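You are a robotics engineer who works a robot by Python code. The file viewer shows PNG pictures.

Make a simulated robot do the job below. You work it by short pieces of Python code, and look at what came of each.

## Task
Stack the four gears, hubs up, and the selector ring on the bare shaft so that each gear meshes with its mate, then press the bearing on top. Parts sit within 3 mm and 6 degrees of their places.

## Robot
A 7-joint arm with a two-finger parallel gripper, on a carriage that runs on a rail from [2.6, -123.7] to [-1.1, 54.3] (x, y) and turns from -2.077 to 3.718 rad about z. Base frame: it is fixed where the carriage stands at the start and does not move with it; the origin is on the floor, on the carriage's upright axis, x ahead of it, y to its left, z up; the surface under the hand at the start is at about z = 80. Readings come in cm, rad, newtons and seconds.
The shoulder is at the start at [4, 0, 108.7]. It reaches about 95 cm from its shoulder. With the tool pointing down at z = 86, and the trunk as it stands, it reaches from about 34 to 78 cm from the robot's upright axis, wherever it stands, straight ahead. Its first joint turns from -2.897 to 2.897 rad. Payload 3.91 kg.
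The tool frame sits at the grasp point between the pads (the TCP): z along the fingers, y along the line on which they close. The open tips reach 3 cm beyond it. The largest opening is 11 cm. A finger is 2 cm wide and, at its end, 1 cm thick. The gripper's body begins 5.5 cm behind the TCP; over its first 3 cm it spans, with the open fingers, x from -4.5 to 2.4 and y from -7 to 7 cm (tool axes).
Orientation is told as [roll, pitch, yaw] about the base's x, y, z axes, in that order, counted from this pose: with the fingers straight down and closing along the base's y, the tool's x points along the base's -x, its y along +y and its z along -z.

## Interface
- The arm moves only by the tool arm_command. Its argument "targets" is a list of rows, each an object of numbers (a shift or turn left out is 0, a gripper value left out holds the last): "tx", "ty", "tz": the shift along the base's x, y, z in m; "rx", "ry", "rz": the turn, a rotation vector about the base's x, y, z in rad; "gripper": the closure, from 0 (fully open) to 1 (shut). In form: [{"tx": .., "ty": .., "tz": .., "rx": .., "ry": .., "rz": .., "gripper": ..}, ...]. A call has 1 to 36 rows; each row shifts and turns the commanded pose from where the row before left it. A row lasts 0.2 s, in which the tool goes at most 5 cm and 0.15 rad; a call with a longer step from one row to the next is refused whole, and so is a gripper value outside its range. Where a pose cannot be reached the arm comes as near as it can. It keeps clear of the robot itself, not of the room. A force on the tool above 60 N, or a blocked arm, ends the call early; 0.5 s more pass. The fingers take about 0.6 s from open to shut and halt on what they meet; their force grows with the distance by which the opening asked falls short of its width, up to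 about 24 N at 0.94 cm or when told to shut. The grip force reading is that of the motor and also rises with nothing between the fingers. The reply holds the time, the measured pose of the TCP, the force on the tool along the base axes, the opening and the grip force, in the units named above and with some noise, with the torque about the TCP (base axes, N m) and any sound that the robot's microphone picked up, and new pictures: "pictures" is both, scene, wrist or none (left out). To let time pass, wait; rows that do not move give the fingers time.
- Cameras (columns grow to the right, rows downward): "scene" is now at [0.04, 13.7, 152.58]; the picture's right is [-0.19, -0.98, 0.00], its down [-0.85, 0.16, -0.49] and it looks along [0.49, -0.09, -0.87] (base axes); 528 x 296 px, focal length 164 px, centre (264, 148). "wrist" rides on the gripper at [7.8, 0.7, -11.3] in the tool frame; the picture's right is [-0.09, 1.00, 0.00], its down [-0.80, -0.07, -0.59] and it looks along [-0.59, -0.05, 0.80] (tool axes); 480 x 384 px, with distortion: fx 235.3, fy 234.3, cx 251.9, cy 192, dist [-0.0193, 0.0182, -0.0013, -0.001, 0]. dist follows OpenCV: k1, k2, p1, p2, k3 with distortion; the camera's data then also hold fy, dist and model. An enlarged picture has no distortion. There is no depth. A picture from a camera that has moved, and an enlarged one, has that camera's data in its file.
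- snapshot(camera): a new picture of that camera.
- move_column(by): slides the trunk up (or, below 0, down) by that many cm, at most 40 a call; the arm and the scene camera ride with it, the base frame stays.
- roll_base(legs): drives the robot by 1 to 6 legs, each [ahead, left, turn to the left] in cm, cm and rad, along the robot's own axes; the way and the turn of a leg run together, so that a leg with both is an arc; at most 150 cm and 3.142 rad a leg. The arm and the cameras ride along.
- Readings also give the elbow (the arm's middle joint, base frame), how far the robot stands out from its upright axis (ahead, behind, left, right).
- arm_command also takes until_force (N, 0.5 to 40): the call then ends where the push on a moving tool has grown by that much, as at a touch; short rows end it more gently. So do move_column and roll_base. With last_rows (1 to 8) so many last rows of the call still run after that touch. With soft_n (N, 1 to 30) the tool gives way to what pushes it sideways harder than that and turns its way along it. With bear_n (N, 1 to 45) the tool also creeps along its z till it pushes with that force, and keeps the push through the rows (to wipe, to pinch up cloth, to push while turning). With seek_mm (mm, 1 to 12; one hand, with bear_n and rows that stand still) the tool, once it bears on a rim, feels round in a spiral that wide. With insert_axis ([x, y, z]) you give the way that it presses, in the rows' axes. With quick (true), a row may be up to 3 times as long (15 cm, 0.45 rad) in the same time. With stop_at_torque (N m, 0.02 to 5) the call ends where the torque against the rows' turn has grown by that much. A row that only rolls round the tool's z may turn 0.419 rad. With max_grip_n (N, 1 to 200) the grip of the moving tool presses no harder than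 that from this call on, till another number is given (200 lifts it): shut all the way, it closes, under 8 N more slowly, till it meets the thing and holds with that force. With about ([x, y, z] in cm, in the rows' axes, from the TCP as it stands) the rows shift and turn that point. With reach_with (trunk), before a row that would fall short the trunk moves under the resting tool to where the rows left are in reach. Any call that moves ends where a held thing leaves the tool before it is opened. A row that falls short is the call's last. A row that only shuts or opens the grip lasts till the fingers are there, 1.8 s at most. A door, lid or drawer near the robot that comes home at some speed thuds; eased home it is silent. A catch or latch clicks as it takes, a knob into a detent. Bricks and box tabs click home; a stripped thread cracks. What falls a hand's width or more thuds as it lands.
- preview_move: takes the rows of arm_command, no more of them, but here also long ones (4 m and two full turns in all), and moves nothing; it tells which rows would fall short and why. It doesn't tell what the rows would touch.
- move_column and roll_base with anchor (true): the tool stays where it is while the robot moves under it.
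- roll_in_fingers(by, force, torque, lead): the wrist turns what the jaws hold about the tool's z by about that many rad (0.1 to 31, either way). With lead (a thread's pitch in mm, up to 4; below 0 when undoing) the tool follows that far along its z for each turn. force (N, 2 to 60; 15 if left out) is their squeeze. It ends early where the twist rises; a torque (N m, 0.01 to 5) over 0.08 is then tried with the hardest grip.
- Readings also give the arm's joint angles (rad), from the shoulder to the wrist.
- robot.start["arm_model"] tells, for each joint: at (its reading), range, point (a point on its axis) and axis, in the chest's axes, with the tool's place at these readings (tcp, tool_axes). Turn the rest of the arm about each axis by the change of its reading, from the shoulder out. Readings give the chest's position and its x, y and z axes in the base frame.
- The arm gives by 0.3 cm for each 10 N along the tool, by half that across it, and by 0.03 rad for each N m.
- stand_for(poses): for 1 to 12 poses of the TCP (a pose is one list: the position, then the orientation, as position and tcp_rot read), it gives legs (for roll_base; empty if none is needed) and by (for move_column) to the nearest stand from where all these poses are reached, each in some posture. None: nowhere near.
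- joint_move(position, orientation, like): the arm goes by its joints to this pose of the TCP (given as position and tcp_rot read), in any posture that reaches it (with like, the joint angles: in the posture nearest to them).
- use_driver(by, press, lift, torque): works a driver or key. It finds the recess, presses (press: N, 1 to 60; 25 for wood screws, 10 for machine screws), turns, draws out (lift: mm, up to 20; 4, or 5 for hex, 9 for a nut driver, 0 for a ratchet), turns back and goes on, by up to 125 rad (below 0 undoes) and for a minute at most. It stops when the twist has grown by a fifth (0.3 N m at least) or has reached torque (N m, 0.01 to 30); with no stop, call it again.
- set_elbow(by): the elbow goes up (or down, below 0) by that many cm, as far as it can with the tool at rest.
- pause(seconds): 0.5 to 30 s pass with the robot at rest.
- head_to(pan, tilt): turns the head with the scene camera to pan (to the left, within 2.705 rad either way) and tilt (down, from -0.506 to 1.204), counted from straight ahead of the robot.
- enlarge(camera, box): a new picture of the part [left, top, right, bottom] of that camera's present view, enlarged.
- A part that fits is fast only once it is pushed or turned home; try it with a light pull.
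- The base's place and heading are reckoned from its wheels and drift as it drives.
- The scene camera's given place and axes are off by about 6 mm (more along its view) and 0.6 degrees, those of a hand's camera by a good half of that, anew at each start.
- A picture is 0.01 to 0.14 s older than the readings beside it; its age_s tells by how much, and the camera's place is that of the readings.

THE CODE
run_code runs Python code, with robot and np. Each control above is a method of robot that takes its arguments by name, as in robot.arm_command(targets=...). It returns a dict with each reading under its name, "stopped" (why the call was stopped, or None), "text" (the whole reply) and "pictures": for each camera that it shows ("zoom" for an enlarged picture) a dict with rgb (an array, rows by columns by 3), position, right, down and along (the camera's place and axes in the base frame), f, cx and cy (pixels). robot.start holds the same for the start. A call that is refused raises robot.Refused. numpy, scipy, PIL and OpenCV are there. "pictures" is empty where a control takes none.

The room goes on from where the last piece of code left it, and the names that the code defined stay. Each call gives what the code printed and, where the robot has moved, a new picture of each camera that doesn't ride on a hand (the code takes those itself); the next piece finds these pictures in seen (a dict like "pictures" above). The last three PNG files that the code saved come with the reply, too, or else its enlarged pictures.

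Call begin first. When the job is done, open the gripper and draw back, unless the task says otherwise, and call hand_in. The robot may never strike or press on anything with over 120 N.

Request:
begin()

```text
The code runs in /workdir/runs/start0.
t: 0.0
position: [42.18, -18.69, 114.83]
tcp_rot: [0.001, -0.001, 0.001]
force: [0.1, 0.2, -0.1]
ft_torque: [0.01, -0.03, -0.01]
opening: 11.0
grip_force: 0.1
joint angles: [0.346, 0.113, -0.117, 1.868, 0.014, 1.162, -0.466]
elbow: [11.51, -3.11, 145.98]
trunk travel left (down, up): [-53.2, 5.8]
robot x, y, heading: [-0.03, -0.19, 0.0]
stands out: [47.6, 20.9, 75.5, 144.9]
chest position: [-0.02, 0.02, 108.71]
chest axes: [[1.0, 0.0, 0.0], [0.0, 1.0, 0.0], [0.0, 0.0, 1.0]]
head pan, tilt: [-0.19, 1.054]
at 0 s; pictures: scene
```

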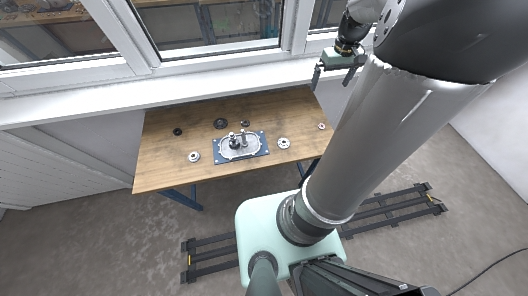

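```python
import json
print({k:(v if k not in('pictures',) else list(v.keys())) for k,v in robot.start.items() if k!='text'})
from PIL import Image
def save(p,name):
    Image.fromarray(np.asarray(p['rgb']).astype(np.uint8)).save(name)
r=robot.enlarge(camera='scene',box=[160,100,340,190])
z=r['pictures']['zoom']; print({k:v for k,v in z.items() if k!='rgb'}, z['rgb'].shape)
save(z,'a.png')
r=robot.snapshot(camera='wrist')
w=r['pictures']['wrist']; print({k:v for k,v in w.items() if k!='rgb'})
save(w,'b.png')
print(r['text'])
```

```text
{'stopped': None, 't': 0.0, 'position': [42.18, -18.69, 114.83], 'tcp_rot': [0.001, -0.001, 0.001], 'force': [0.1, 0.2, -0.1], 'ft_torque': [0.01, -0.03, -0.01], 'opening': 11.0, 'grip_force': 0.1, 'joint angles': [0.346, 0.113, -0.117, 1.868, 0.014, 1.162, -0.466], 'elbow': [11.51, -3.11, 145.98], 'trunk travel left (down, up)': [-53.2, 5.8], 'robot x, y, heading': [-0.03, -0.19, 0.0], 'stands out': [47.6, 20.9, 75.5, 144.9], 'chest position': [-0.02, 0.02, 108.71], 'chest axes': [[1.0, 0.0, 0.0], [0.0, 1.0, 0.0], [0.0, 0.0, 1.0]], 'head pan, tilt': [-0.19, 1.054], 'pictures': ['scene', 'wrist'], 'arm_model': {'at': [0.3454, 0.1131, -0.11641, 1.86663, 0.01449, 1.16256, -0.46653], 'range': [[-2.86234, 2.86234], [-1.46608, 2.05949], [-2.56563, 2.56563], [0.03491, 2.56563], [-2.86234, 2.86234], [-2.00713, 2.00713], [-3.00197, 3.00197]], 'point': [[4.0, 0.0, -16.0], [4.0, 0.0, 0.0], [5.21, -0.44, 11.33], [11.4, -3.13, 37.33], [22.2, -8.51, 36.23], [42.27, -18.62, 26.51], [42.27, -18.62, 19.51]], 'axis': [[0.0, 0.0, -1.0], [0.3386, 0.9409, 0.0], [0.1062, -0.0382, 0.9936], [0.4448, 0.8955, -0.0131], [0.8197, -0.413, -0.3969], [0.45, 0.893, 0.0001], [0.0001, 0.0001, -1.0]], 'slides': [False, False, False, False, False, False, False], 'tcp': [42.27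, -18.62, 6.01], 'tool_axes': [[-1.0, 0.0001, -0.0001], [0.0001, 1.0, 0.0001], [0.0001, 0.0001, -1.0]]}}
{'position': array([4.0000e-02, 1.3700e+01, 1.5258e+02]), 'right': array([-0.1883, -0.9821,  0.    ]), 'down': array([-0.8539,  0.1637, -0.4941]), 'along': array([ 0.4853, -0.093 , -0.8694]), 'f': 481.7, 'cx': 305.1, 'cy': 156.8, 'age_s': 0.045} (296, 528, 3)
{'position': array([ 34.48, -17.87, 126.14]), 'right': array([8.760e-02, 9.961e-01, 3.000e-04]), 'down': array([ 0.8013, -0.0707,  0.5941]), 'along': array([ 0.5918, -0.0518, -0.8044]), 'f': 235.3, 'cx': 251.9, 'cy': 192.0, 'fy': 234.3, 'dist': array([-0.0193,  0.0182, -0.0013, -0.001 ,  0.    ]), 'model': 'radial', 'age_s': 0.028}
taken
at 0 s; pictures: a.png, b.png
```

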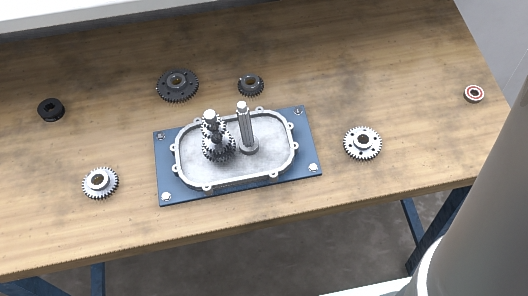

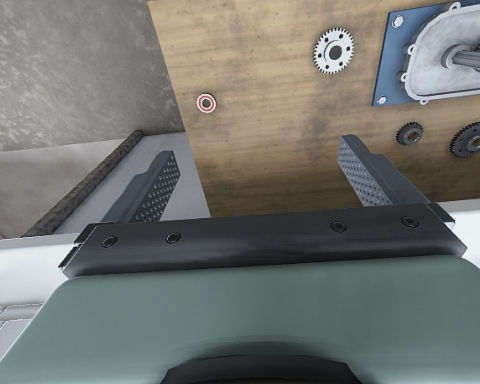

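```python
import cv2
from scipy.spatial.transform import Rotation as Rot
def ray(p,u,v):
    if 'dist' in p and p['dist'] is not None:
        K=np.array([[p['f'],0,p['cx']],[0,p.get('fy',p['f']),p['cy']],[0,0,1.]])
        x,y=cv2.undistortPoints(np.array([[[u,v]]],float),K,np.array(p['dist']))[0,0]
    else:
        x=(u-p['cx'])/p['f']; y=(v-p['cy'])/p.get('fy',p['f'])
    d=np.array(p['right'])*x+np.array(p['down'])*y+np.array(p['along'])
    return np.array(p['position'],float),d/np.linalg.norm(d)
def hit(p,u,v,z):
    o,d=ray(p,u,v); return o+d*(z-o[2])/d[2]
def proj(p,P):
    P=np.atleast_2d(P)-np.array(p['position'])
    c=np.stack([P@p['right'],P@p['down'],P@p['along']],1)
    if 'dist' in p and p['dist'] is not None:
        K=np.array([[p['f'],0,p['cx']],[0,p.get('fy',p['f']),p['cy']],[0,0,1.]])
        return cv2.projectPoints(c,np.zeros(3),np.zeros(3),K,np.array(p['dist']))[0][:,0]
    return np.stack([c[:,0]/c[:,2]*p['f']+p['cx'],c[:,1]/c[:,2]*p.get('fy',p['f'])+p['cy']],1)
for n,(u,v,h) in dict(ring=(51,107,81.5),gA=(99,181,81.5),gB=(176,82,81.5),gC=(250,83,81.5),gD=(363,140,81.5),bear=(474,93,81),shaft=(249,149,82),mate=(218,155,82)).items():
    print(n,hit(z,u,v,h).round(1))
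r=robot.enlarge(camera='scene',box=[205,115,275,165]); z2=r['pictures']['zoom']; save(z2,'a.png'); print(z2['rgb'].shape)
r=robot.enlarge(camera='scene',box=[218,122,258,156]); z2=r['pictures']['zoom']; save(z2,'b.png'); print(z2['rgb'].shape)
```

```text
ring [58.5 49.2 81.5]
gA [41.6 40.4 81.5]
gB [60.  26.7 81.5]
gC [57.1 13.2 81.5]
gD [41.1 -4.4 81.5]
bear [ 47.4 -27.2  81. ]
shaft [42.7 15.2 82. ]
mate [42.6 20.5 82. ]
(296, 528, 3)
(296, 528, 3)
at 0 s; pictures: a.png, b.png
```

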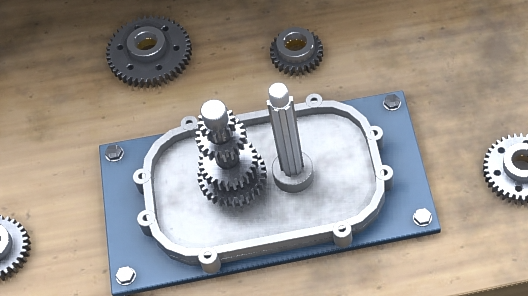

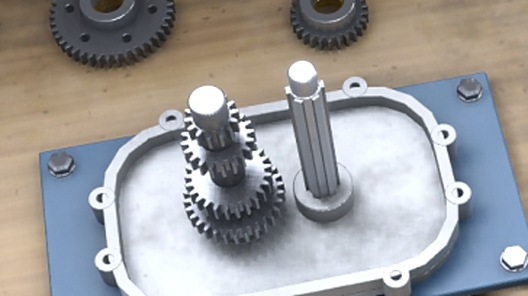

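```python
r=robot.roll_base(legs=[[0,13,0]])
print(r['text'])
last=r
R0=np.array([[-1,0,0],[0,1,0],[0,0,-1.]]).T
def Rtool(rpy): return Rot.from_euler('xyz',rpy).as_matrix()@R0
def state():
    global last
    last=robot.pause(seconds=0.5); return last
def brief(r):
    print('t',r['t'],'pos',r['position'],'rot',r['tcp_rot'],'F',r['force'],'T',r['ft_torque'],'open',r['opening'],'gf',r['grip_force'],'stop',r['stopped'])
def rows_to(p0,r0,p1,r1,step=3.0,astep=0.12,nmin=1):
    d=(np.array(p1,float)-np.array(p0,float))
    rv=(Rot.from_euler('xyz',r1)*Rot.from_euler('xyz',r0).inv()).as_rotvec()
    n=int(max(nmin,np.ceil(np.linalg.norm(d)/step),np.ceil(np.linalg.norm(rv)/astep)))
    return [dict(tx=d[0]/n/100,ty=d[1]/n/100,tz=d[2]/n/100,rx=rv[0]/n,ry=rv[1]/n,rz=rv[2]/n) for _ in range(n)]
def goto(p,rpy=None,step=3.0,astep=0.12,grip=None,quiet=False,**kw):
    global last
    if rpy is None: rpy=last['tcp_rot']
    rows=rows_to(last['position'],last['tcp_rot'],p,rpy,step,astep)
    if grip is not None: rows[0]['gripper']=grip
    for i in range(0,len(rows),36):
        last=robot.arm_command(targets=rows[i:i+36],**kw)
        if last['stopped']: break
    if not quiet: brief(last)
    return last
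def snap(name=None,cam='wrist'):
    p=robot.snapshot(camera=cam)['pictures'][cam]
    if name: save(p,name)
    return p
def zoom(box,name=None,cam='wrist'):
    p=robot.enlarge(camera=cam,box=[int(round(b)) for b in box])['pictures']['zoom']
    if name: save(p,name)
    return p
print(robot.preview_move(targets=rows_to(last['position'],last['tcp_rot'],[42,17,106],[0,0,0]))['text'])
```

```text
t: 1.5
position: [42.06, -5.74, 114.74]
tcp_rot: [0.001, -0.001, 0.001]
force: [0.1, 0.1, -1.0]
ft_torque: [0.05, 0.04, 0.0]
opening: 11.0
grip_force: 0.1
joint angles: [0.346, 0.113, -0.117, 1.868, 0.014, 1.162, -0.466]
elbow: [11.1, 9.69, 146.05]
trunk travel left (down, up): [-53.2, 5.8]
robot x, y, heading: [-0.44, 12.7, 0.001]
stands out: [47.6, 20.9, 62.7, 157.7]
chest position: [-0.19, 12.76, 108.67]
chest axes: [[1.0, 0.0, -0.0001], [0.0, 1.0, -0.0001], [0.0001, 0.0001, 1.0]]
head pan, tilt: [-0.188, 1.054]
every row is in reach
at 1 s; pictures: scene
```

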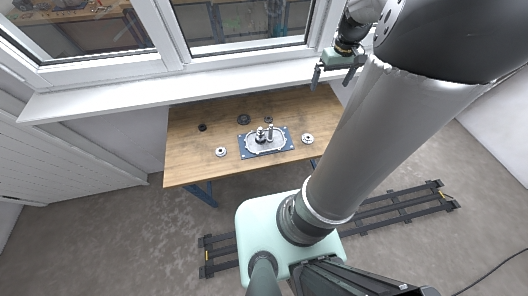

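```python
goto([42,17,114.7],[0,0,0])
goto([40,17,108],[0,0,0])
w1=snap('a.png'); print(last['text'])
```

```text
t 4.1 pos [41.73, 16.98, 114.73] rot [0.001, -0.001, 0.001] F [-0.9, -0.6, 0.9] T [-0.03, 0.01, -0.01] open 11.0 gf 0.1 stop None
t 5.2 pos [40.21, 17.03, 107.9] rot [0.001, -0.001, 0.001] F [0.3, -1.0, -0.6] T [0.01, -0.02, 0.01] open 11.0 gf 0.1 stop None
t: 5.2
position: [40.21, 17.03, 107.9]
tcp_rot: [0.001, -0.001, 0.001]
force: [0.3, -1.0, -0.6]
ft_torque: [0.01, -0.02, 0.01]
opening: 11.0
grip_force: 0.1
joint angles: [0.035, 0.04, 0.148, 2.159, -0.007, 0.942, 0.117]
elbow: [9.17, 13.17, 146.46]
joints allow a turn about the tool's z of: [2.793, -3.142]
trunk travel left (down, up): [-53.2, 5.8]
robot x, y, heading: [-0.39, 12.79, 0.004]
stands out: [45.3, 20.9, 62.6, 157.8]
chest position: [-0.19, 12.81, 108.67]
chest axes: [[1.0, 0.0, -0.0001], [0.0, 1.0, 0.0], [0.0001, 0.0, 1.0]]
head pan, tilt: [-0.19, 1.054]
at 5 s; pictures: scene, a.png
```

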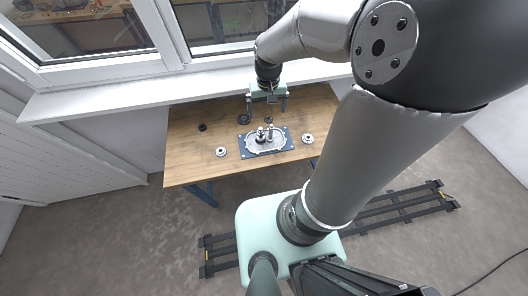

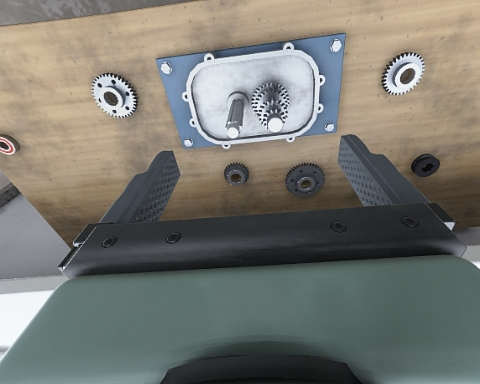

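```python
def zoomat(P,half,name=None,p=None,cam='wrist'):
    if p is None: p=snap(cam=cam)
    u,v=proj(p,P)[0]
    H,W=p['rgb'].shape[:2]
    hw=half*W/H
    u=min(max(u,hw),W-hw); v=min(max(v,half),H-half)
    return zoom([u-hw,v-half,u+hw,v+half],name,cam)
zt=zoomat([42.6,18,86],48,'c.png',w1)
goto([35,17.5,102],[0,0,0])
w2=snap('a.png')
za=zoomat([42.6,18,87],48,'b.png',w2); print(za['rgb'].shape)
```

```text
t 6.2 pos [34.97, 17.17, 101.9] rot [0.001, -0.003, 0.001] F [0.6, 0.6, 1.1] T [0.01, -0.04, -0.01] open 11.0 gf 0.1 stop None
(384, 480, 3)
at 6 s; pictures: scene, c.png, a.png, b.png
```

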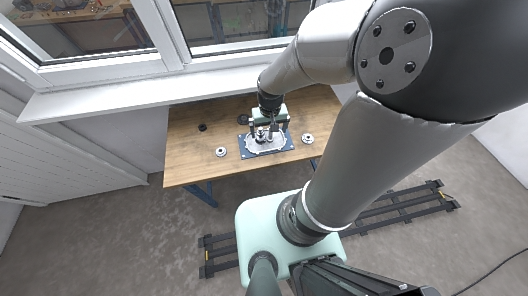

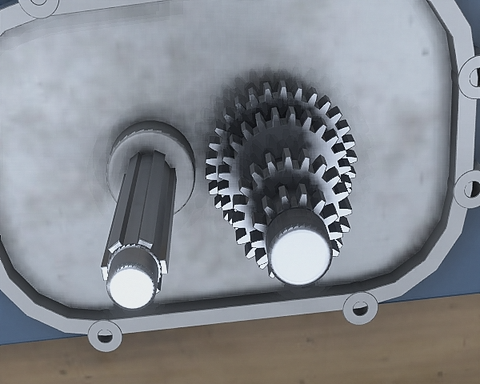

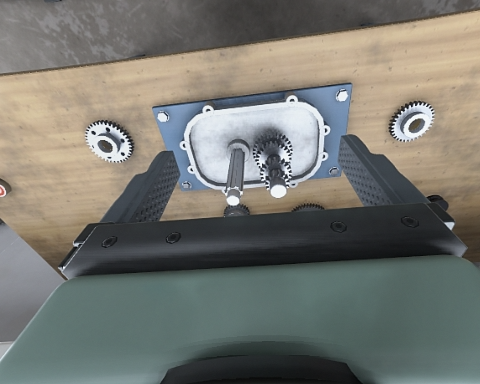

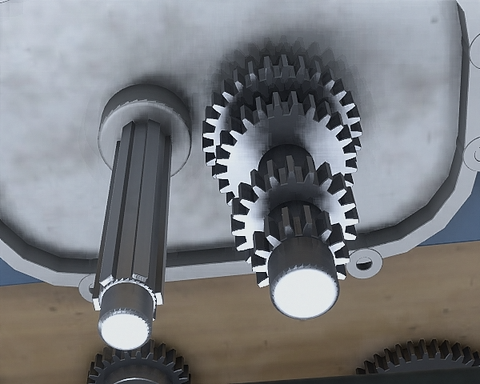

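```python
views=[]
def addview(tag,targets,half=36):
    global last
    last=robot.pause(seconds=0.5)
    w=snap()
    v=dict(tag=tag,w=w,pos=np.array(last['position']),rot=np.array(last['tcp_rot']),z={})
    for k,P in targets.items():
        v['z'][k]=zoomat(P,half,None,w)
    views.append(v); return v
def sheet(ps,name,cols=3,scale=1):
    ims=[np.asarray(p['rgb'] if isinstance(p,dict) else p).astype(np.uint8) for p in ps]
    h,w=ims[0].shape[:2]
    rows=(len(ims)+cols-1)//cols
    S=np.zeros((rows*h,cols*w,3),np.uint8)
    for i,im in enumerate(ims):
        S[(i//cols)*h:(i//cols)*h+im.shape[0],(i%cols)*w:(i%cols)*w+im.shape[1]]=im
    if scale!=1: S=cv2.resize(S,None,fx=scale,fy=scale,interpolation=cv2.INTER_CUBIC)
    Image.fromarray(S).save(name)
def tri(obs):
    A=np.zeros((3,3));b=np.zeros(3)
    for p,u,v in obs:
        o,d=ray(p,u,v); M=np.eye(3)-np.outer(d,d); A+=M;b+=M@o
    X=np.linalg.solve(A,b)
    return X,[float(np.linalg.norm(np.cross(X-ray(*o)[0],ray(*o)[1]))) for o in obs]
print(tri([(zt,132,288),(za,125,331)]))
print(tri([(zt,301,257),(za,305,293)]))
print(tri([(zt,360,308),(za,366,263)]))
print(tri([(zt,151,170),(za,145,138)]))
print({k:v for k,v in w2.items() if k!='rgb'})
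```

```text
(array([42.62279311, 14.65438571, 93.80785465]), [0.01143270473159183, 0.011432704731590635])
(array([42.52005769, 19.56839849, 92.82002735]), [0.01884405560093903, 0.018844055600941916])
(array([48.86600423, 22.73468901, 82.58976351]), [0.03896725591251063, 0.038967255912514646])
(array([42.41021355, 14.70958269, 82.97051617]), [0.00699760913637255, 0.006997609136371658])
{'position': array([ 27.19,  18.01, 113.4 ]), 'right': array([8.850e-02, 9.961e-01, 4.000e-04]), 'down': array([ 0.8007, -0.0714,  0.5948]), 'along': array([ 0.5925, -0.0524, -0.8039]), 'f': 235.3, 'cx': 251.9, 'cy': 192.0, 'fy': 234.3, 'dist': array([-0.0193,  0.0182, -0.0013, -0.001 ,  0.    ]), 'model': 'radial', 'age_s': 0.032}
at 6 s; pictures: none, as the robot has not moved
```

```python
C=np.array([42.6,17.1,88.])
TG=dict(box=[42.6,17.1,87.5],top=[42.6,17.1,93.3])
def around(yaw,back,zz):
    return [C[0]-back*np.cos(yaw),C[1]-back*np.sin(yaw),zz]
for yaw,back,zz in [(0,5,102),(0.8,5,102),(1.57,5,102),(2.4,5,102)]:
    goto(around(yaw,back,zz),[0,0,yaw])
    w=snap()
    v=addview('y%.1f'%yaw,dict(box=TG['box']),half=54)
    v['z']['top']=zoomat(TG['top'],40,None,v['w'])
sheet([v['z']['box'] for v in views],'a.png',2)
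sheet([v['z']['top'] for v in views],'b.png',2)
```

```text
t 6.9 pos [37.67, 17.3, 102.17] rot [-0.002, 0.01, -0.006] F [-1.2, -0.7, 0.1] T [-0.01, -0.03, 0.01] open 11.0 gf 0.2 stop None
t 9.1 pos [39.0, 13.46, 101.96] rot [-0.001, 0.001, 0.807] F [-0.2, 0.0, 0.4] T [-0.02, 0.01, 0.0] open 11.0 gf 0.0 stop None
t 11.3 pos [42.55, 12.17, 102.17] rot [0.0, 0.001, 1.57] F [0.3, 0.4, 0.4] T [0.01, 0.01, -0.03] open 11.0 gf 0.0 stop None
t 13.5 pos [46.5, 13.74, 102.04] rot [0.0, -0.006, 2.398] F [-0.1, 0.5, -0.5] T [-0.02, 0.0, 0.0] open 11.0 gf 0.0 stop None
at 14 s; pictures: scene, a.png, b.png
```

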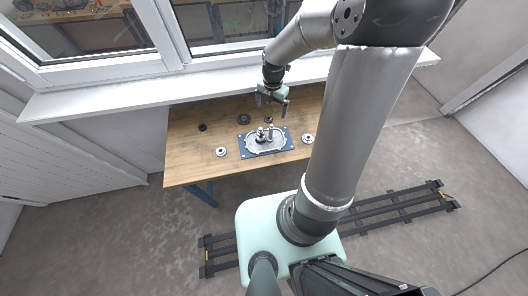

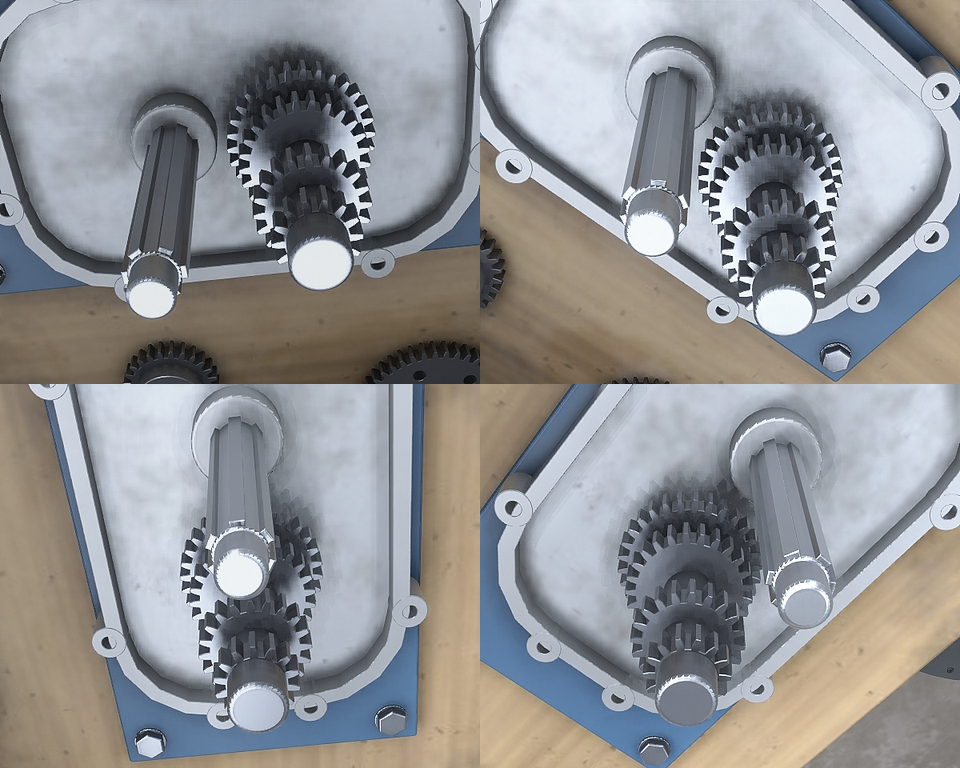

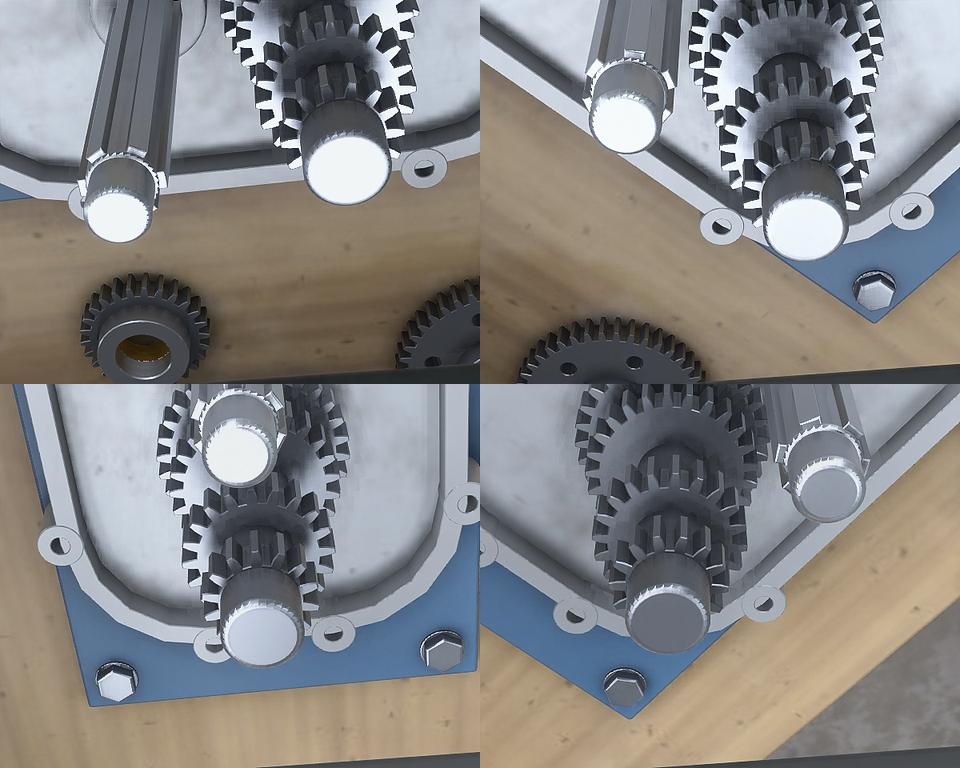

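```python
goto(around(0,5,104),[0,0,0.8])
for yaw,back,zz in [(-0.8,5,102),(-1.57,5,102),(-2.4,5,102)]:
    goto(around(yaw,back,zz),[0,0,yaw])
    v=addview('y%.1f'%yaw,dict(box=TG['box']),half=54)
    v['z']['top']=zoomat(TG['top'],40,None,v['w'])
sheet([v['z']['box'] for v in views[4:]],'a.png',2)
sheet([v['z']['top'] for v in views[4:]],'b.png',2)
for v in views:
    R=Rtool(v['rot']); w=v['w']
    print(v['tag'],(R.T@(w['position']-v['pos'])).round(2),(R.T@w['right']).round(4),(R.T@w['along']).round(4), w['position'],v['z']['box']['position'],v['z']['top']['position'])
```

```text
t 17.2 pos [37.46, 17.01, 103.85] rot [0.0, 0.006, 0.802] F [-0.5, -0.6, 0.0] T [0.02, 0.01, 0.0] open 11.0 gf 0.1 stop None
t 20.3 pos [39.23, 20.79, 102.07] rot [-0.002, -0.003, -0.799] F [0.1, -0.1, 0.2] T [0.01, 0.01, -0.02] open 11.0 gf 0.1 stop None
t 22.5 pos [42.47, 22.08, 101.98] rot [0.002, 0.001, -1.574] F [0.0, 1.1, -0.4] T [0.0, 0.01, 0.0] open 11.0 gf 0.1 stop None
t 24.8 pos [46.41, 20.46, 102.09] rot [-0.001, 0.0, -2.398] F [0.5, -0.2, 0.5] T [0.0, -0.03, -0.03] open 11.0 gf 0.1 stop None
y0.0 [  7.76   0.61 -11.31] [-0.0895  0.996   0.0021] [-0.5927 -0.055   0.8035] [ 30.02  17.97 113.51] [ 30.02  17.97 113.51] [ 30.02  17.97 113.51]
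y0.8 [  7.6    0.83 -11.42] [-0.0865  0.9963 -0.0015] [-0.5938 -0.0504  0.803 ] [ 33.11   8.63 113.37] [ 33.11   8.63 113.37] [ 33.11   8.63 113.37]
y1.6 [  7.76   0.64 -11.28] [-0.0874  0.9962  0.    ] [-0.592  -0.0519  0.8043] [ 41.89   4.44 113.45] [ 41.89   4.44 113.45] [ 41.89   4.44 113.45]
y2.4 [  7.76   0.59 -11.34] [-8.820e-02  9.961e-01  2.000e-04] [-0.5935 -0.0528  0.8031] [ 51.81   8.   113.32] [ 51.81   8.   113.32] [ 51.81   8.   113.32]
y-0.8 [  7.8    0.74 -11.33] [-8.920e-02  9.961e-01 -6.000e-04] [-0.5914 -0.0523  0.8047] [ 34.29  26.91 113.38] [ 34.29  26.91 113.38] [ 34.29  26.91 113.38]
y-1.6 [  7.96   0.9  -11.43] [-8.550e-02  9.963e-01 -6.000e-04] [-0.5933 -0.0504  0.8034] [ 43.34  30.01 113.4 ] [ 43.34  30.01 113.4 ] [ 43.34  30.01 113.4 ]
y-2.4 [  7.9    0.78 -11.32] [-8.800e-02  9.962e-01  4.000e-04] [-0.5926 -0.0527  0.8039] [ 52.75  25.22 113.4 ] [ 52.75  25.22 113.4 ] [ 52.75  25.22 113.4 ]
at 25 s; pictures: scene, a.png, b.png
```

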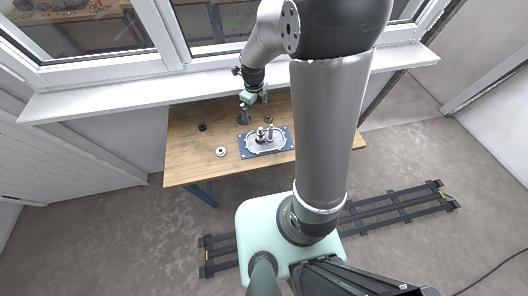

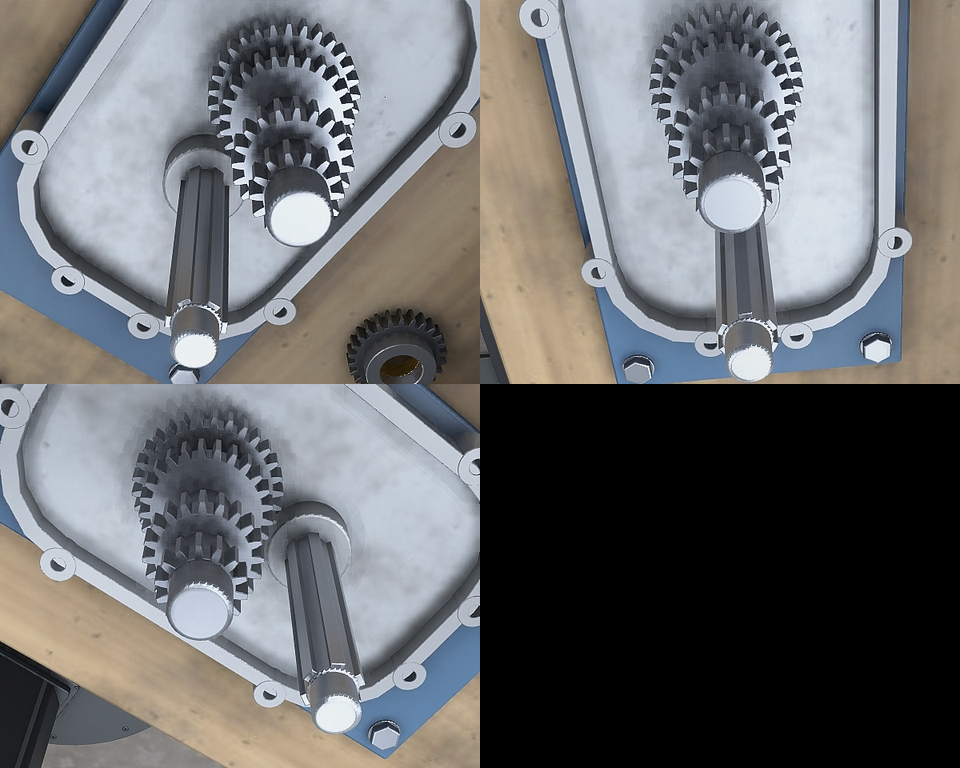

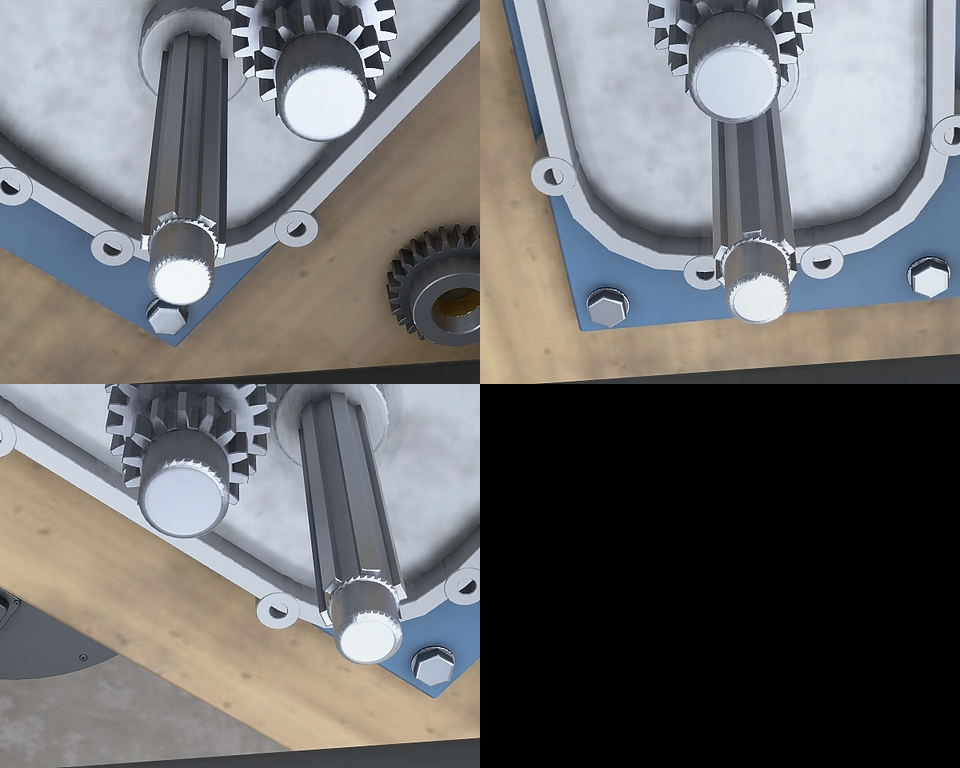

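```python
from scipy.optimize import least_squares
from scipy.ndimage import map_coordinates, gaussian_filter
obs={0:dict(S=(152,298),M=(321,264),Fp=(378,263),Emf=(5,209)),
1:dict(S=(171,234),M=(305,313),Fm=(34,165),Fp=(243,310),Epf=(382,299),Epn=(451,235),Np=(458,91)),
2:dict(S=(240,190),M=(258,324),Fp=(108,258),Np=(409,227),Epn=(311,324)),
3:dict(S=(326,220),M=(205,315),Fp=(33,125),Epf=(62,262),Epn=(138,311),Np=(277,304),Nm=(468,128)),
4:dict(S=(195,349),M=(301,221),Nm=(28,147),Emn=(68,281),Emf=(143,326),Fm=(280,311),Fp=(457,130)),
5:dict(S=(270,363),M=(253,204),Np=(59,17),Nm=(118,272),Emf=(317,335),Fm=(415,242)),
6:dict(S=(337,331),M=(200,229),Np=(58,181),Nm=(269,310),Emn=(409,292))}
def corr(p,c):
    A=np.stack([p['right'],p['down'],p['along']],1).astype(float)
    U,_,Vt=np.linalg.svd(A);A=U@Vt
    q=dict(p); q['position']=np.array(p['position'],float)+A@c[:3]
    B=A@Rot.from_rotvec(c[3:6]).as_matrix()
    q['right'],q['down'],q['along']=B[:,0],B[:,1],B[:,2]
    return q
names=sorted({k for o in obs.values() for k in o})
X0={n:tri([(views[i]['z']['box'],*o[n]) for i,o in obs.items() if n in o]) for n in names}
for n in names: print(n,X0[n][0].round(2),np.round(X0[n][1],2))
def res(x):
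    c=x[:6]; r=[]
    for i,o in obs.items():
        q=corr(views[i]['z']['box'],c)
        for n,uv in o.items():
            j=names.index(n); r+=list(proj(q,x[6+3*j:9+3*j])[0]-uv)
    return np.r_[r,c[:3]/0.35,c[3:]/0.006]
s=least_squares(res,np.r_[np.zeros(6),np.concatenate([X0[n][0] for n in names])])
print(s.x[:6].round(4),np.sqrt(np.mean(s.fun**2)))
cov=np.linalg.inv(s.jac.T@s.jac); print(np.sqrt(np.diag(cov))[:12].round(4))
PT={n:s.x[6+3*j:9+3*j] for j,n in enumerate(names)}
for n in names: print(n,PT[n].round(2))
CC=s.x[:6].copy()
print({k:v for k,v in views[0]['z']['box'].items() if k!='rgb'})
```

```text
Emf [45.4   6.76 81.81] [0.18 0.05 0.23]
Emn [41.3   6.51 81.95] [0.25 0.25]
Epf [44.23 26.81 82.25] [0.19 0.19]
Epn [40.07 26.66 82.15] [0.22 0.08 0.19]
Fm [49.52 11.66 82.19] [0.4  0.07 0.37]
Fp [48.86 22.5  82.34] [0.18 0.23 0.3  0.28 0.34]
M [42.69 19.24 92.55] [0.18 0.4  0.46 0.34 0.31 0.43 0.5 ]
Nm [36.59 10.99 82.25] [0.47 0.31 0.27 0.29]
Np [36.07 21.91 82.26] [0.36 0.34 0.28 0.47 0.44]
S [42.84 14.26 93.43] [0.21 0.38 0.43 0.41 0.3  0.43 0.5 ]
[-4.285e-01 -3.870e-02 -7.411e-01 -1.100e-03  9.000e-04 -2.000e-04] 1.6396360590222916
[0.083  0.3088 0.3367 0.0037 0.0035 0.0047 0.1003 0.2707 0.8651 0.0838
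 0.268  0.8488]
Emf [45.23  6.21 81.36]
Emn [40.95  6.16 81.45]
Epf [44.58 27.12 81.78]
Epn [40.3  26.99 81.64]
Fm [49.62 11.26 81.69]
Fp [49.23 22.53 81.83]
M [42.7  19.25 92.36]
Nm [36.17 10.89 81.75]
Np [35.91 22.16 81.72]
S [42.82 14.09 93.3 ]
{'position': array([ 30.02,  17.97, 113.51]), 'right': array([ 0.0954,  0.9954, -0.0048]), 'down': array([ 0.8047, -0.0743,  0.5889]), 'along': array([ 0.5859, -0.0601, -0.8081]), 'f': 830.5, 'cx': 226.9, 'cy': 341.1, 'age_s': 0.031}
at 25 s; pictures: none, as the robot has not moved
```

```python
goto(around(0,5,105),[0,0,-1.2])
for pos,rpy in [([44,17,112],[0,0,0]),([46,17,102],[0,0.5,0]),([42,9,102],[0.0,0.2,0]),([42,25,102],[0.0,0.2,0]),([38,17,104],[0,-0.25,0]),([42,13,104],[0.35,0.1,0]),([42,22,104],[-0.35,0.1,0])]:
    pv=robot.preview_move(targets=rows_to(last['position'],last['tcp_rot'],pos,rpy))['text']
    if 'every row' not in pv: print(pv); continue
    goto(pos,rpy)
    v=addview('e%d'%len(views),dict(box=[42.6,16.8,85]),half=66)
sheet([v['z']['box'] for v in views[7:]],'a.png',3)
```

```text
t 27.6 pos [37.56, 17.13, 104.88] rot [0.004, -0.006, -1.197] F [-0.8, -0.4, 0.4] T [0.0, -0.02, 0.01] open 11.0 gf 0.1 stop None
t 30.0 pos [44.18, 16.95, 112.1] rot [-0.001, 0.005, 0.001] F [0.4, 0.3, -0.7] T [0.02, -0.06, 0.0] open 11.0 gf 0.0 stop None
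t 32.1 pos [46.02, 16.91, 101.91] rot [-0.002, 0.502, -0.002] F [2.2, 0.1, 0.4] T [0.01, 0.01, -0.03] open 11.0 gf 0.1 stop None
t 33.6 pos [41.71, 9.21, 102.08] rot [-0.002, 0.2, -0.001] F [-0.1, -0.1, 0.2] T [-0.03, 0.02, 0.0] open 11.0 gf 0.0 stop None
t 35.7 pos [42.16, 24.75, 102.01] rot [0.002, 0.202, 0.005] F [-0.5, -0.1, -0.5] T [0.03, 0.01, 0.01] open 11.0 gf 0.1 stop None
t 37.5 pos [37.98, 17.17, 104.08] rot [0.003, -0.256, -0.002] F [-0.5, -1.0, -0.5] T [0.03, 0.0, 0.01] open 11.0 gf 0.0 stop None
t 39.4 pos [42.08, 12.83, 103.9] rot [0.351, 0.097, 0.003] F [0.7, -0.1, 0.2] T [-0.03, -0.01, 0.06] open 11.0 gf 0.0 stop None
t 41.5 pos [42.0, 22.12, 103.97] rot [-0.354, 0.101, -0.002] F [1.3, -1.7, 0.1] T [0.0, 0.02, 0.0] open 11.0 gf 0.1 stop None
at 42 s; pictures: scene, a.png
```

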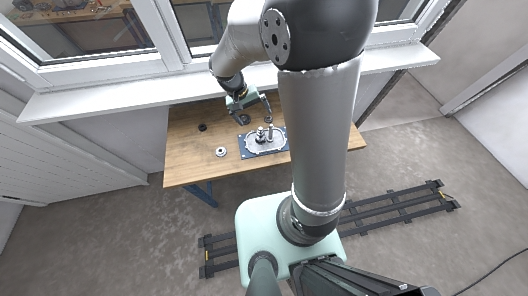

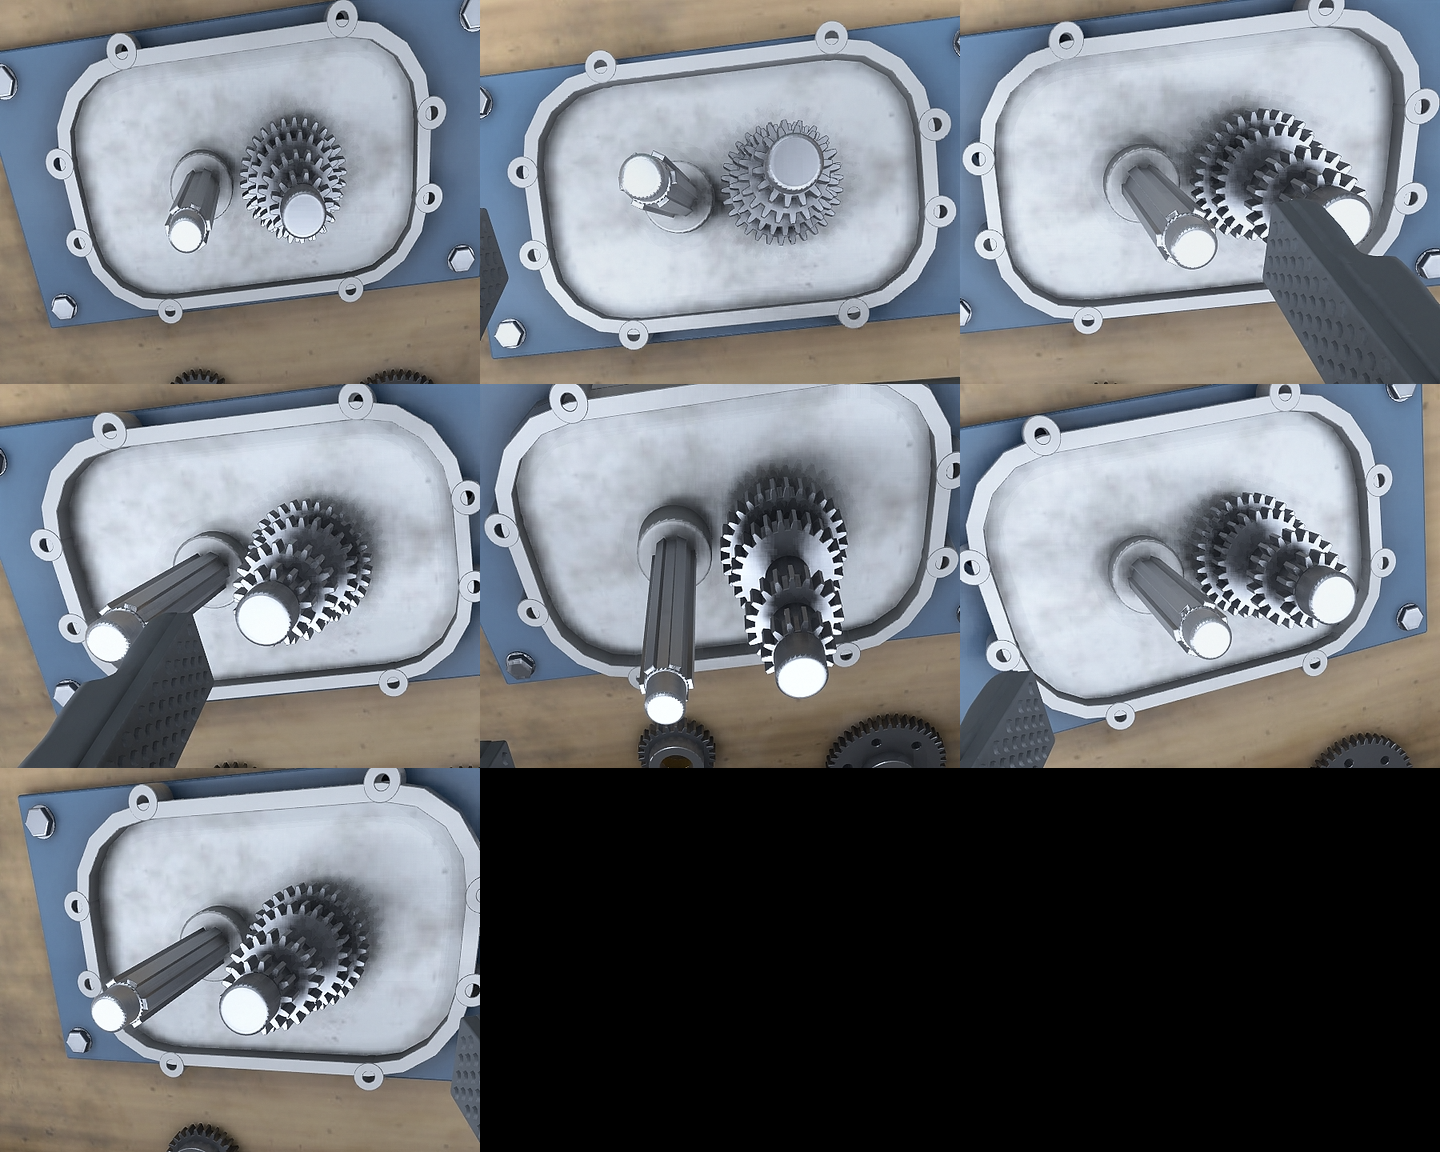

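```python
def off(d,ox,oy): return {k:(v[0]-ox,v[1]-oy) for k,v in d.items()}
obs[7]=dict(S=(185,236),M=(303,215),Nm=(122,50),Np=(342,17),Emn=(59,163),Emf=(79,243),Fm=(170,311),Fp=(350,289),Epf=(428,198),Epn=(431,112))
obs[8]=off(dict(S=(642,176),M=(796,160),Nm=(600,66),Np=(831,37),Emn=(522,172),Emf=(533,254),Fm=(633,335),Fp=(853,313),Epf=(940,211),Epn=(935,124)),480,0)
obs[9]=off(dict(S=(1193,248),Nm=(1066,40),Emn=(978,159),Emf=(989,245),Fm=(1088,320),Epf=(1411,197),Epn=(1422,106)),960,0)
obs[10]=off(dict(S=(108,640),M=(262,620),Nm=(109,431),Np=(356,401),Emn=(46,544),Fp=(393,682),Epn=(466,497)),0,384)
obs[11]=off(dict(S=(665,708),M=(803,677),Nm=(568,401),Emn=(500,528),Emf=(532,612),Epf=(942,561),Fp=(846,654)),480,384)
obs[12]=off(dict(S=(1210,638),M=(1331,599),Nm=(1042,436),Np=(1285,396),Emn=(973,568),Emf=(1003,655),Fm=(1120,716),Fp=(1315,663),Epf=(1383,562),Epn=(1378,480)),960,384)
obs[13]=off(dict(S=(109,1013),M=(247,1008),Nm=(143,802),Np=(381,783),Emn=(77,906),Fm=(171,1064),Fp=(368,1076)),0,768)
def gray(p): return np.asarray(p['rgb']).astype(float).mean(2)
def lugfit(p,uv,zz,radii=(0.3,0.66)):
    g=gaussian_filter(gray(p),0.6)
    c=hit(p,*uv,zz); th=np.linspace(0,2*np.pi,48,endpoint=False); e=np.stack([np.cos(th),np.sin(th),0*th],1)
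    def samp(c,r):
        q=proj(p,c+r*e); return map_coordinates(g,[q[:,1],q[:,0]],order=1,mode='nearest')
    best=[]
    for dx in np.arange(-0.1,0.101,0.0125):
        for dy in np.arange(-0.1,0.101,0.0125):
            cc=c+[dx,dy,0]
            sc=sum(np.mean(np.sqrt(np.abs(samp(cc,r+0.025)-samp(cc,r-0.025)))) for r in radii)
            best.append((sc,dx,dy))
    sc,dx,dy=max(best)
    return proj(p,c+[dx,dy,0])[0],sc
names=sorted({k for o in obs.values() for k in o})
def BA(obs,perview=False):
    nv=len(views)
    def res(x):
        c=x[:6]; r=[]
        for i,o in obs.items():
            q=corr(views[i]['z']['box'],c)
            if perview: q=corr(q,x[6+3*len(names)+6*i:12+3*len(names)+6*i])
            ks=list(o)
            r+=list((proj(q,np.array([x[6+3*names.index(n):9+3*names.index(n)] for n in ks]))-np.array([o[n] for n in ks])).ravel()/0.7)
        r=np.r_[r,c[:3]/0.5,c[3:]/0.008]
        if perview: r=np.r_[r,(x[6+3*len(names):].reshape(-1,6)/np.array([.05,.05,.05,.001,.001,.001])).ravel()]
        return r
    x0=np.r_[CC,np.concatenate([PT[n] for n in names]),np.zeros(6*nv if perview else 0)]
    return least_squares(res,x0)
s=BA(obs)
print(s.x[:6].round(4),0.7*np.sqrt(np.mean(s.fun**2)))
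k=0
for i,o in obs.items():
    rr=s.fun[k:k+2*len(o)].reshape(-1,2)*0.7;k+=2*len(o); print(i,rr.mean(0).round(1),rr.std(0).round(1))
for j,n in enumerate(names): print(n,s.x[6+3*j:9+3*j].round(2))
```

```text
[-0.2948  0.2621 -0.0461 -0.0006 -0.0042  0.0041] 1.7479732428857673
0 [ 5.1 -1. ] [1.  0.2]
1 [ 0.3 -0.7] [0.9 1.4]
2 [-0.2  2.2] [0.7 0.7]
3 [ 1.7 -2.3] [0.8 0.8]
4 [2.5 0.5] [0.7 0.9]
5 [-1.  -0.1] [0.7 0.4]
6 [-2.7 -0. ] [0.6 0.5]
7 [-0.4  0.8] [1.  0.7]
8 [0.8 0.4] [0.8 1.3]
9 [ 0.5 -0.4] [0.6 0.6]
10 [-1.4 -2.6] [0.9 1. ]
11 [-1.2  2.6] [1.2 0.4]
12 [-2.1 -0.2] [0.8 0.9]
13 [-0.7  0.9] [1.2 0.9]
Emf [44.93  6.95 82.86]
Emn [40.96  6.89 82.76]
Epf [44.52 26.65 82.82]
Epn [40.53 26.5  82.88]
Fm [49.25 11.49 82.87]
Fp [48.98 22.27 82.92]
M [42.69 19.19 93.01]
Nm [36.45 11.25 82.87]
Np [36.27 21.99 82.9 ]
S [42.79 14.28 93.9 ]
at 42 s; pictures: none, as the robot has not moved
```

```python
goto([42,17,106],[0,0,0])
for i in range(6):
    last=robot.pause(seconds=0.5); w=snap()
    print(last['position'],last['tcp_rot'],w['position'],w['right'],w['along'],last['joint angles'],last['robot x, y, heading'],last['chest position'])
s=BA(obs,True)
print(s.x[:6].round(4))
k=0
for i,o in obs.items():
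    rr=s.fun[k:k+2*len(o)].reshape(-1,2)*0.7;k+=2*len(o); print(i,rr.mean(0).round(1),rr.std(0).round(1), s.x[36+6*i:39+6*i].round(2),(s.x[39+6*i:42+6*i]*1000).round(1))
for j,n in enumerate(names): print(n,s.x[6+3*j:9+3*j].round(2))
cov=np.linalg.inv(s.jac.T@s.jac); print(np.sqrt(np.diag(cov))[:6].round(4),np.sqrt(np.diag(cov))[33:36])
```

```text
t 43.3 pos [41.92, 17.0, 106.09] rot [0.004, -0.004, 0.002] F [0.0, 1.0, -0.1] T [0.0, 0.0, -0.01] open 11.0 gf 0.1 stop None
[41.91, 17.0, 106.08] [0.002, -0.004, 0.002] [ 34.11  17.66 117.45] [8.820e-02 9.962e-01 1.000e-04] [ 0.5948 -0.0527 -0.8021] [-0.164, 0.106, -0.061, 2.136, 0.009, 0.894, 0.096] [-0.39, 12.79, 0.004] [-0.36, 12.87, 108.71]
[41.91, 17.0, 106.08] [0.002, -0.004, 0.002] [ 34.11  17.66 117.45] [ 8.830e-02  9.961e-01 -1.000e-04] [ 0.5947 -0.0528 -0.8022] [-0.164, 0.106, -0.061, 2.136, 0.009, 0.894, 0.096] [-0.39, 12.79, 0.004] [-0.36, 12.87, 108.71]
[41.91, 17.0, 106.08] [0.002, -0.004, 0.002] [ 34.11  17.66 117.45] [ 8.830e-02  9.961e-01 -1.000e-04] [ 0.5947 -0.0528 -0.8022] [-0.164, 0.106, -0.061, 2.136, 0.009, 0.894, 0.096] [-0.39, 12.79, 0.004] [-0.36, 12.87, 108.71]
[41.91, 17.0, 106.08] [0.002, -0.004, 0.002] [ 34.11  17.66 117.45] [ 8.830e-02  9.961e-01 -1.000e-04] [ 0.5947 -0.0528 -0.8022] [-0.164, 0.106, -0.061, 2.136, 0.009, 0.894, 0.096] [-0.39, 12.79, 0.004] [-0.36, 12.87, 108.71]
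[41.91, 17.0, 106.08] [0.002, -0.004, 0.002] [ 34.11  17.66 117.45] [ 8.830e-02  9.961e-01 -1.000e-04] [ 0.5947 -0.0528 -0.8022] [-0.164, 0.106, -0.061, 2.136, 0.009, 0.894, 0.096] [-0.39, 12.79, 0.004] [-0.36, 12.87, 108.71]
[41.91, 17.0, 106.08] [0.002, -0.004, 0.002] [ 34.11  17.66 117.45] [ 8.830e-02  9.961e-01 -1.000e-04] [ 0.5947 -0.0528 -0.8022] [-0.164, 0.106, -0.061, 2.136, 0.009, 0.894, 0.096] [-0.39, 12.79, 0.004] [-0.36, 12.87, 108.71]
[-0.3077  0.347   0.0923  0.0027 -0.004   0.0052]
0 [ 0.2 -0. ] [0.5 0.2] [ 0.14 -0.02 -0.02] [0.  1.4 0.1]
1 [-0.  0.] [0.7 0.8] [ 0.01 -0.04 -0.03] [-0.3 -0.3  0.6]
2 [-0.  0.] [0.5 0.7] [-0.01  0.06  0.03] [-0.4 -0.  -0.1]
3 [ 0.1 -0.1] [0.7 0.8] [ 0.04 -0.07 -0.01] [ 0.9  0.8 -0.4]
4 [0.1 0. ] [0.5 0.8] [ 0.06  0.01 -0.  ] [-0.6  1.1  0.3]
5 [-0. -0.] [0.3 0.3] [-0.01 -0.01  0.02] [-0.1 -0.2  0.1]
6 [-0.1  0. ] [0.1 0.3] [-0.06 -0.    0.01] [-0.2 -0.5 -0. ]
7 [-0.  0.] [0.6 0.7] [-0.02  0.02 -0.02] [-0.8 -0.5 -0.1]
8 [ 0.1 -0.1] [0.5 0.7] [-0.    0.03  0.05] [ 0.7  0.9 -0.5]
9 [ 0. -0.] [0.6 0.5] [ 0.06 -0.05  0.07] [-0.3 -0.5  0.2]
10 [-0.1 -0.1] [0.8 0.8] [-0.03 -0.05 -0.07] [ 1.1 -1.2 -0.5]
11 [-0.   0.1] [0.5 0.5] [-0.06  0.07  0.01] [-0.9 -0.2  0.4]
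12 [-0.1 -0. ] [0.6 0.8] [-0.06  0.02 -0.04] [ 0.6 -1.2 -0.5]
13 [0. 0.] [1.  0.6] [-0.06  0.04 -0.  ] [0.2 0.4 0.6]
Emf [44.95  6.99 82.83]
Emn [40.97  6.92 82.81]
Epf [44.54 26.56 82.84]
Epn [40.54 26.46 82.83]
Fm [49.24 11.49 82.82]
Fp [48.99 22.25 82.92]
M [42.71 19.18 93.04]
Nm [36.48 11.24 82.87]
Np [36.29 21.97 82.88]
S [42.81 14.29 93.92]
[0.0323 0.0528 0.1135 0.001  0.0013 0.0018] [0.02097215 0.02235953 0.07642462]
at 46 s; pictures: scene
```

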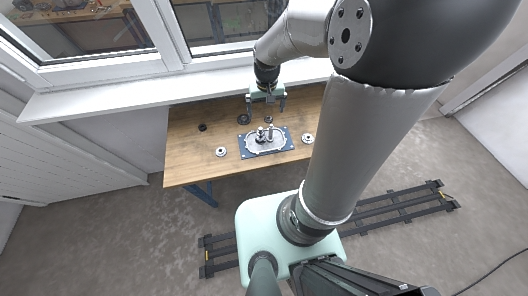

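```python
CC=s.x[:6].copy(); PT={n:s.x[6+3*j:9+3*j].copy() for j,n in enumerate(names)}
PV=s.x[36:].reshape(-1,6).copy()
def vcam(i,k='box'): return corr(corr(views[i]['z'][k],CC),PV[i])
S=PT['S'].copy(); M=PT['M'].copy()
for pos,rpy in [([34,17,93],[0,-0.5,0]),([35,17,95],[0,-0.4,0]),([36,17,96],[0,-0.4,0])]:
    print(pos,robot.preview_move(targets=rows_to(last['position'],last['tcp_rot'],pos,rpy))['text'])
```

```text
[34, 17, 93] would fall short: row 4, 5, 6 (row 4: joint 4 at its end (1 is at the shoulder); short by 0.5 cm and 0.017 rad; the last pose is in reach with the trunk moved by -25.0 cm; with reach_with the robot looks for a place from which the rows are in reach)
[35, 17, 95] would fall short: row 4, 5 (row 4: joint 4 at its end (1 is at the shoulder); short by 0.5 cm and 0.017 rad; the last pose is in reach with the trunk moved by -15.0 cm; with reach_with the robot looks for a place from which the rows are in reach)
[36, 17, 96] would fall short: row 4 (row 4: joint 4 at its end (1 is at the shoulder); short by 2.1 cm and 0.07 rad; the last pose is in reach with the trunk moved by -10.0 cm; with reach_with the robot looks for a place from which the rows are in reach)
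at 46 s; pictures: scene
```

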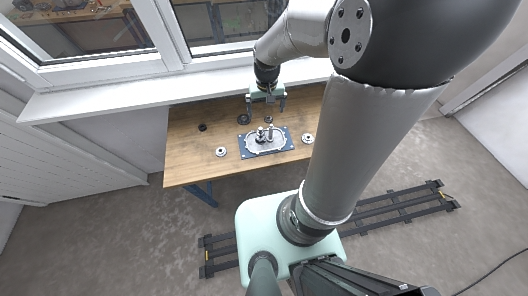

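```python
s0=robot.start['pictures']['scene']; s1=snap(cam='scene')
print(s0['position'],s1['position'])
for uv in [(168,104),(330,82),(163,187),(366,147)]: print(uv,hit(s1,*uv,80).round(1))
print('sill corner', tri([(s1,18,121)]+[(s1,18,121)]) if 0 else '')
zz=zoom([130,40,430,200],'a.png','scene')
goto([46,17,108],[0,0,0])
w=snap('b.png')
```

```text
[4.0000e-02 1.3700e+01 1.5258e+02] [ -0.23  26.6  152.55]
(168, 104) [80.9 69.6 80. ]
(330, 82) [ 81.2 -33.3  80. ]
(163, 187) [29.1 67.  80. ]
(366, 147) [ 31.1 -32.4  80. ]
sill corner 
t 47.2 pos [46.11, 16.81, 107.96] rot [0.004, 0.008, 0.0] F [0.0, -0.4, 0.2] T [-0.02, 0.0, 0.01] open 11.0 gf 0.0 stop None
at 47 s; pictures: scene, a.png, b.png
```

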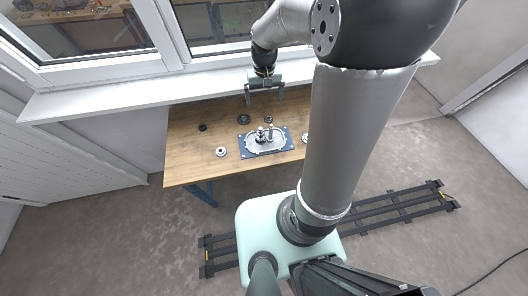

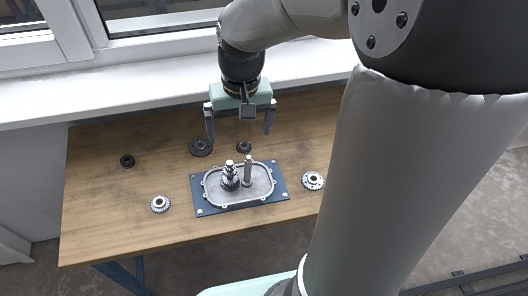

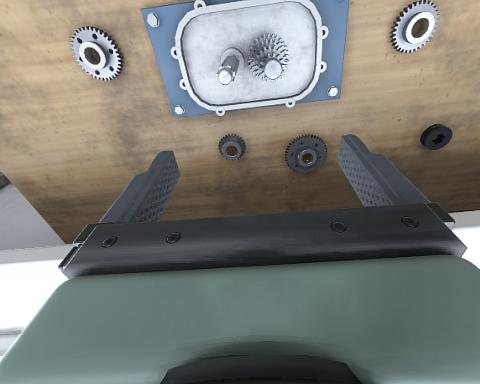

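```python
o1,d1=ray(s1,168,104); o2,d2=ray(w,30,248)
t=np.linalg.solve(np.array([[d1[0],-d2[0]],[d1[2],-d2[2]]]),(o2-o1)[[0,2]]); print('sill',o1+t[0]*d1,o2+t[1]*d2)
yaw=2.5
pos=[42.7-9*np.cos(yaw),16.7-9*np.sin(yaw),94]
print(pos)
goto([pos[0],pos[1],106],[0,0,yaw])
print(robot.preview_move(targets=rows_to(last['position'],last['tcp_rot'],pos,[0,-0.45,yaw]))['text'])
```

```text
sill [ 58.46229067  57.74417793 100.06413928] [ 58.46229067 -11.27309431 100.06413928]
[np.float64(49.91029253992241), np.float64(11.31375070306439), 94]
t 51.8 pos [49.86, 11.44, 106.07] rot [-0.006, -0.003, 2.5] F [0.8, -0.3, -0.1] T [0.0, 0.04, -0.01] open 11.0 gf 0.0 stop None
every row is in reach
at 52 s; pictures: scene
```

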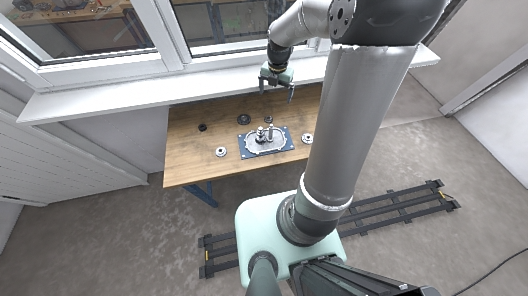

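```python
sheet([views[i]['w'] for i in (2,5,7,11,1,4)],'a.png',3)
```

```text
at 52 s; pictures: a.png
```

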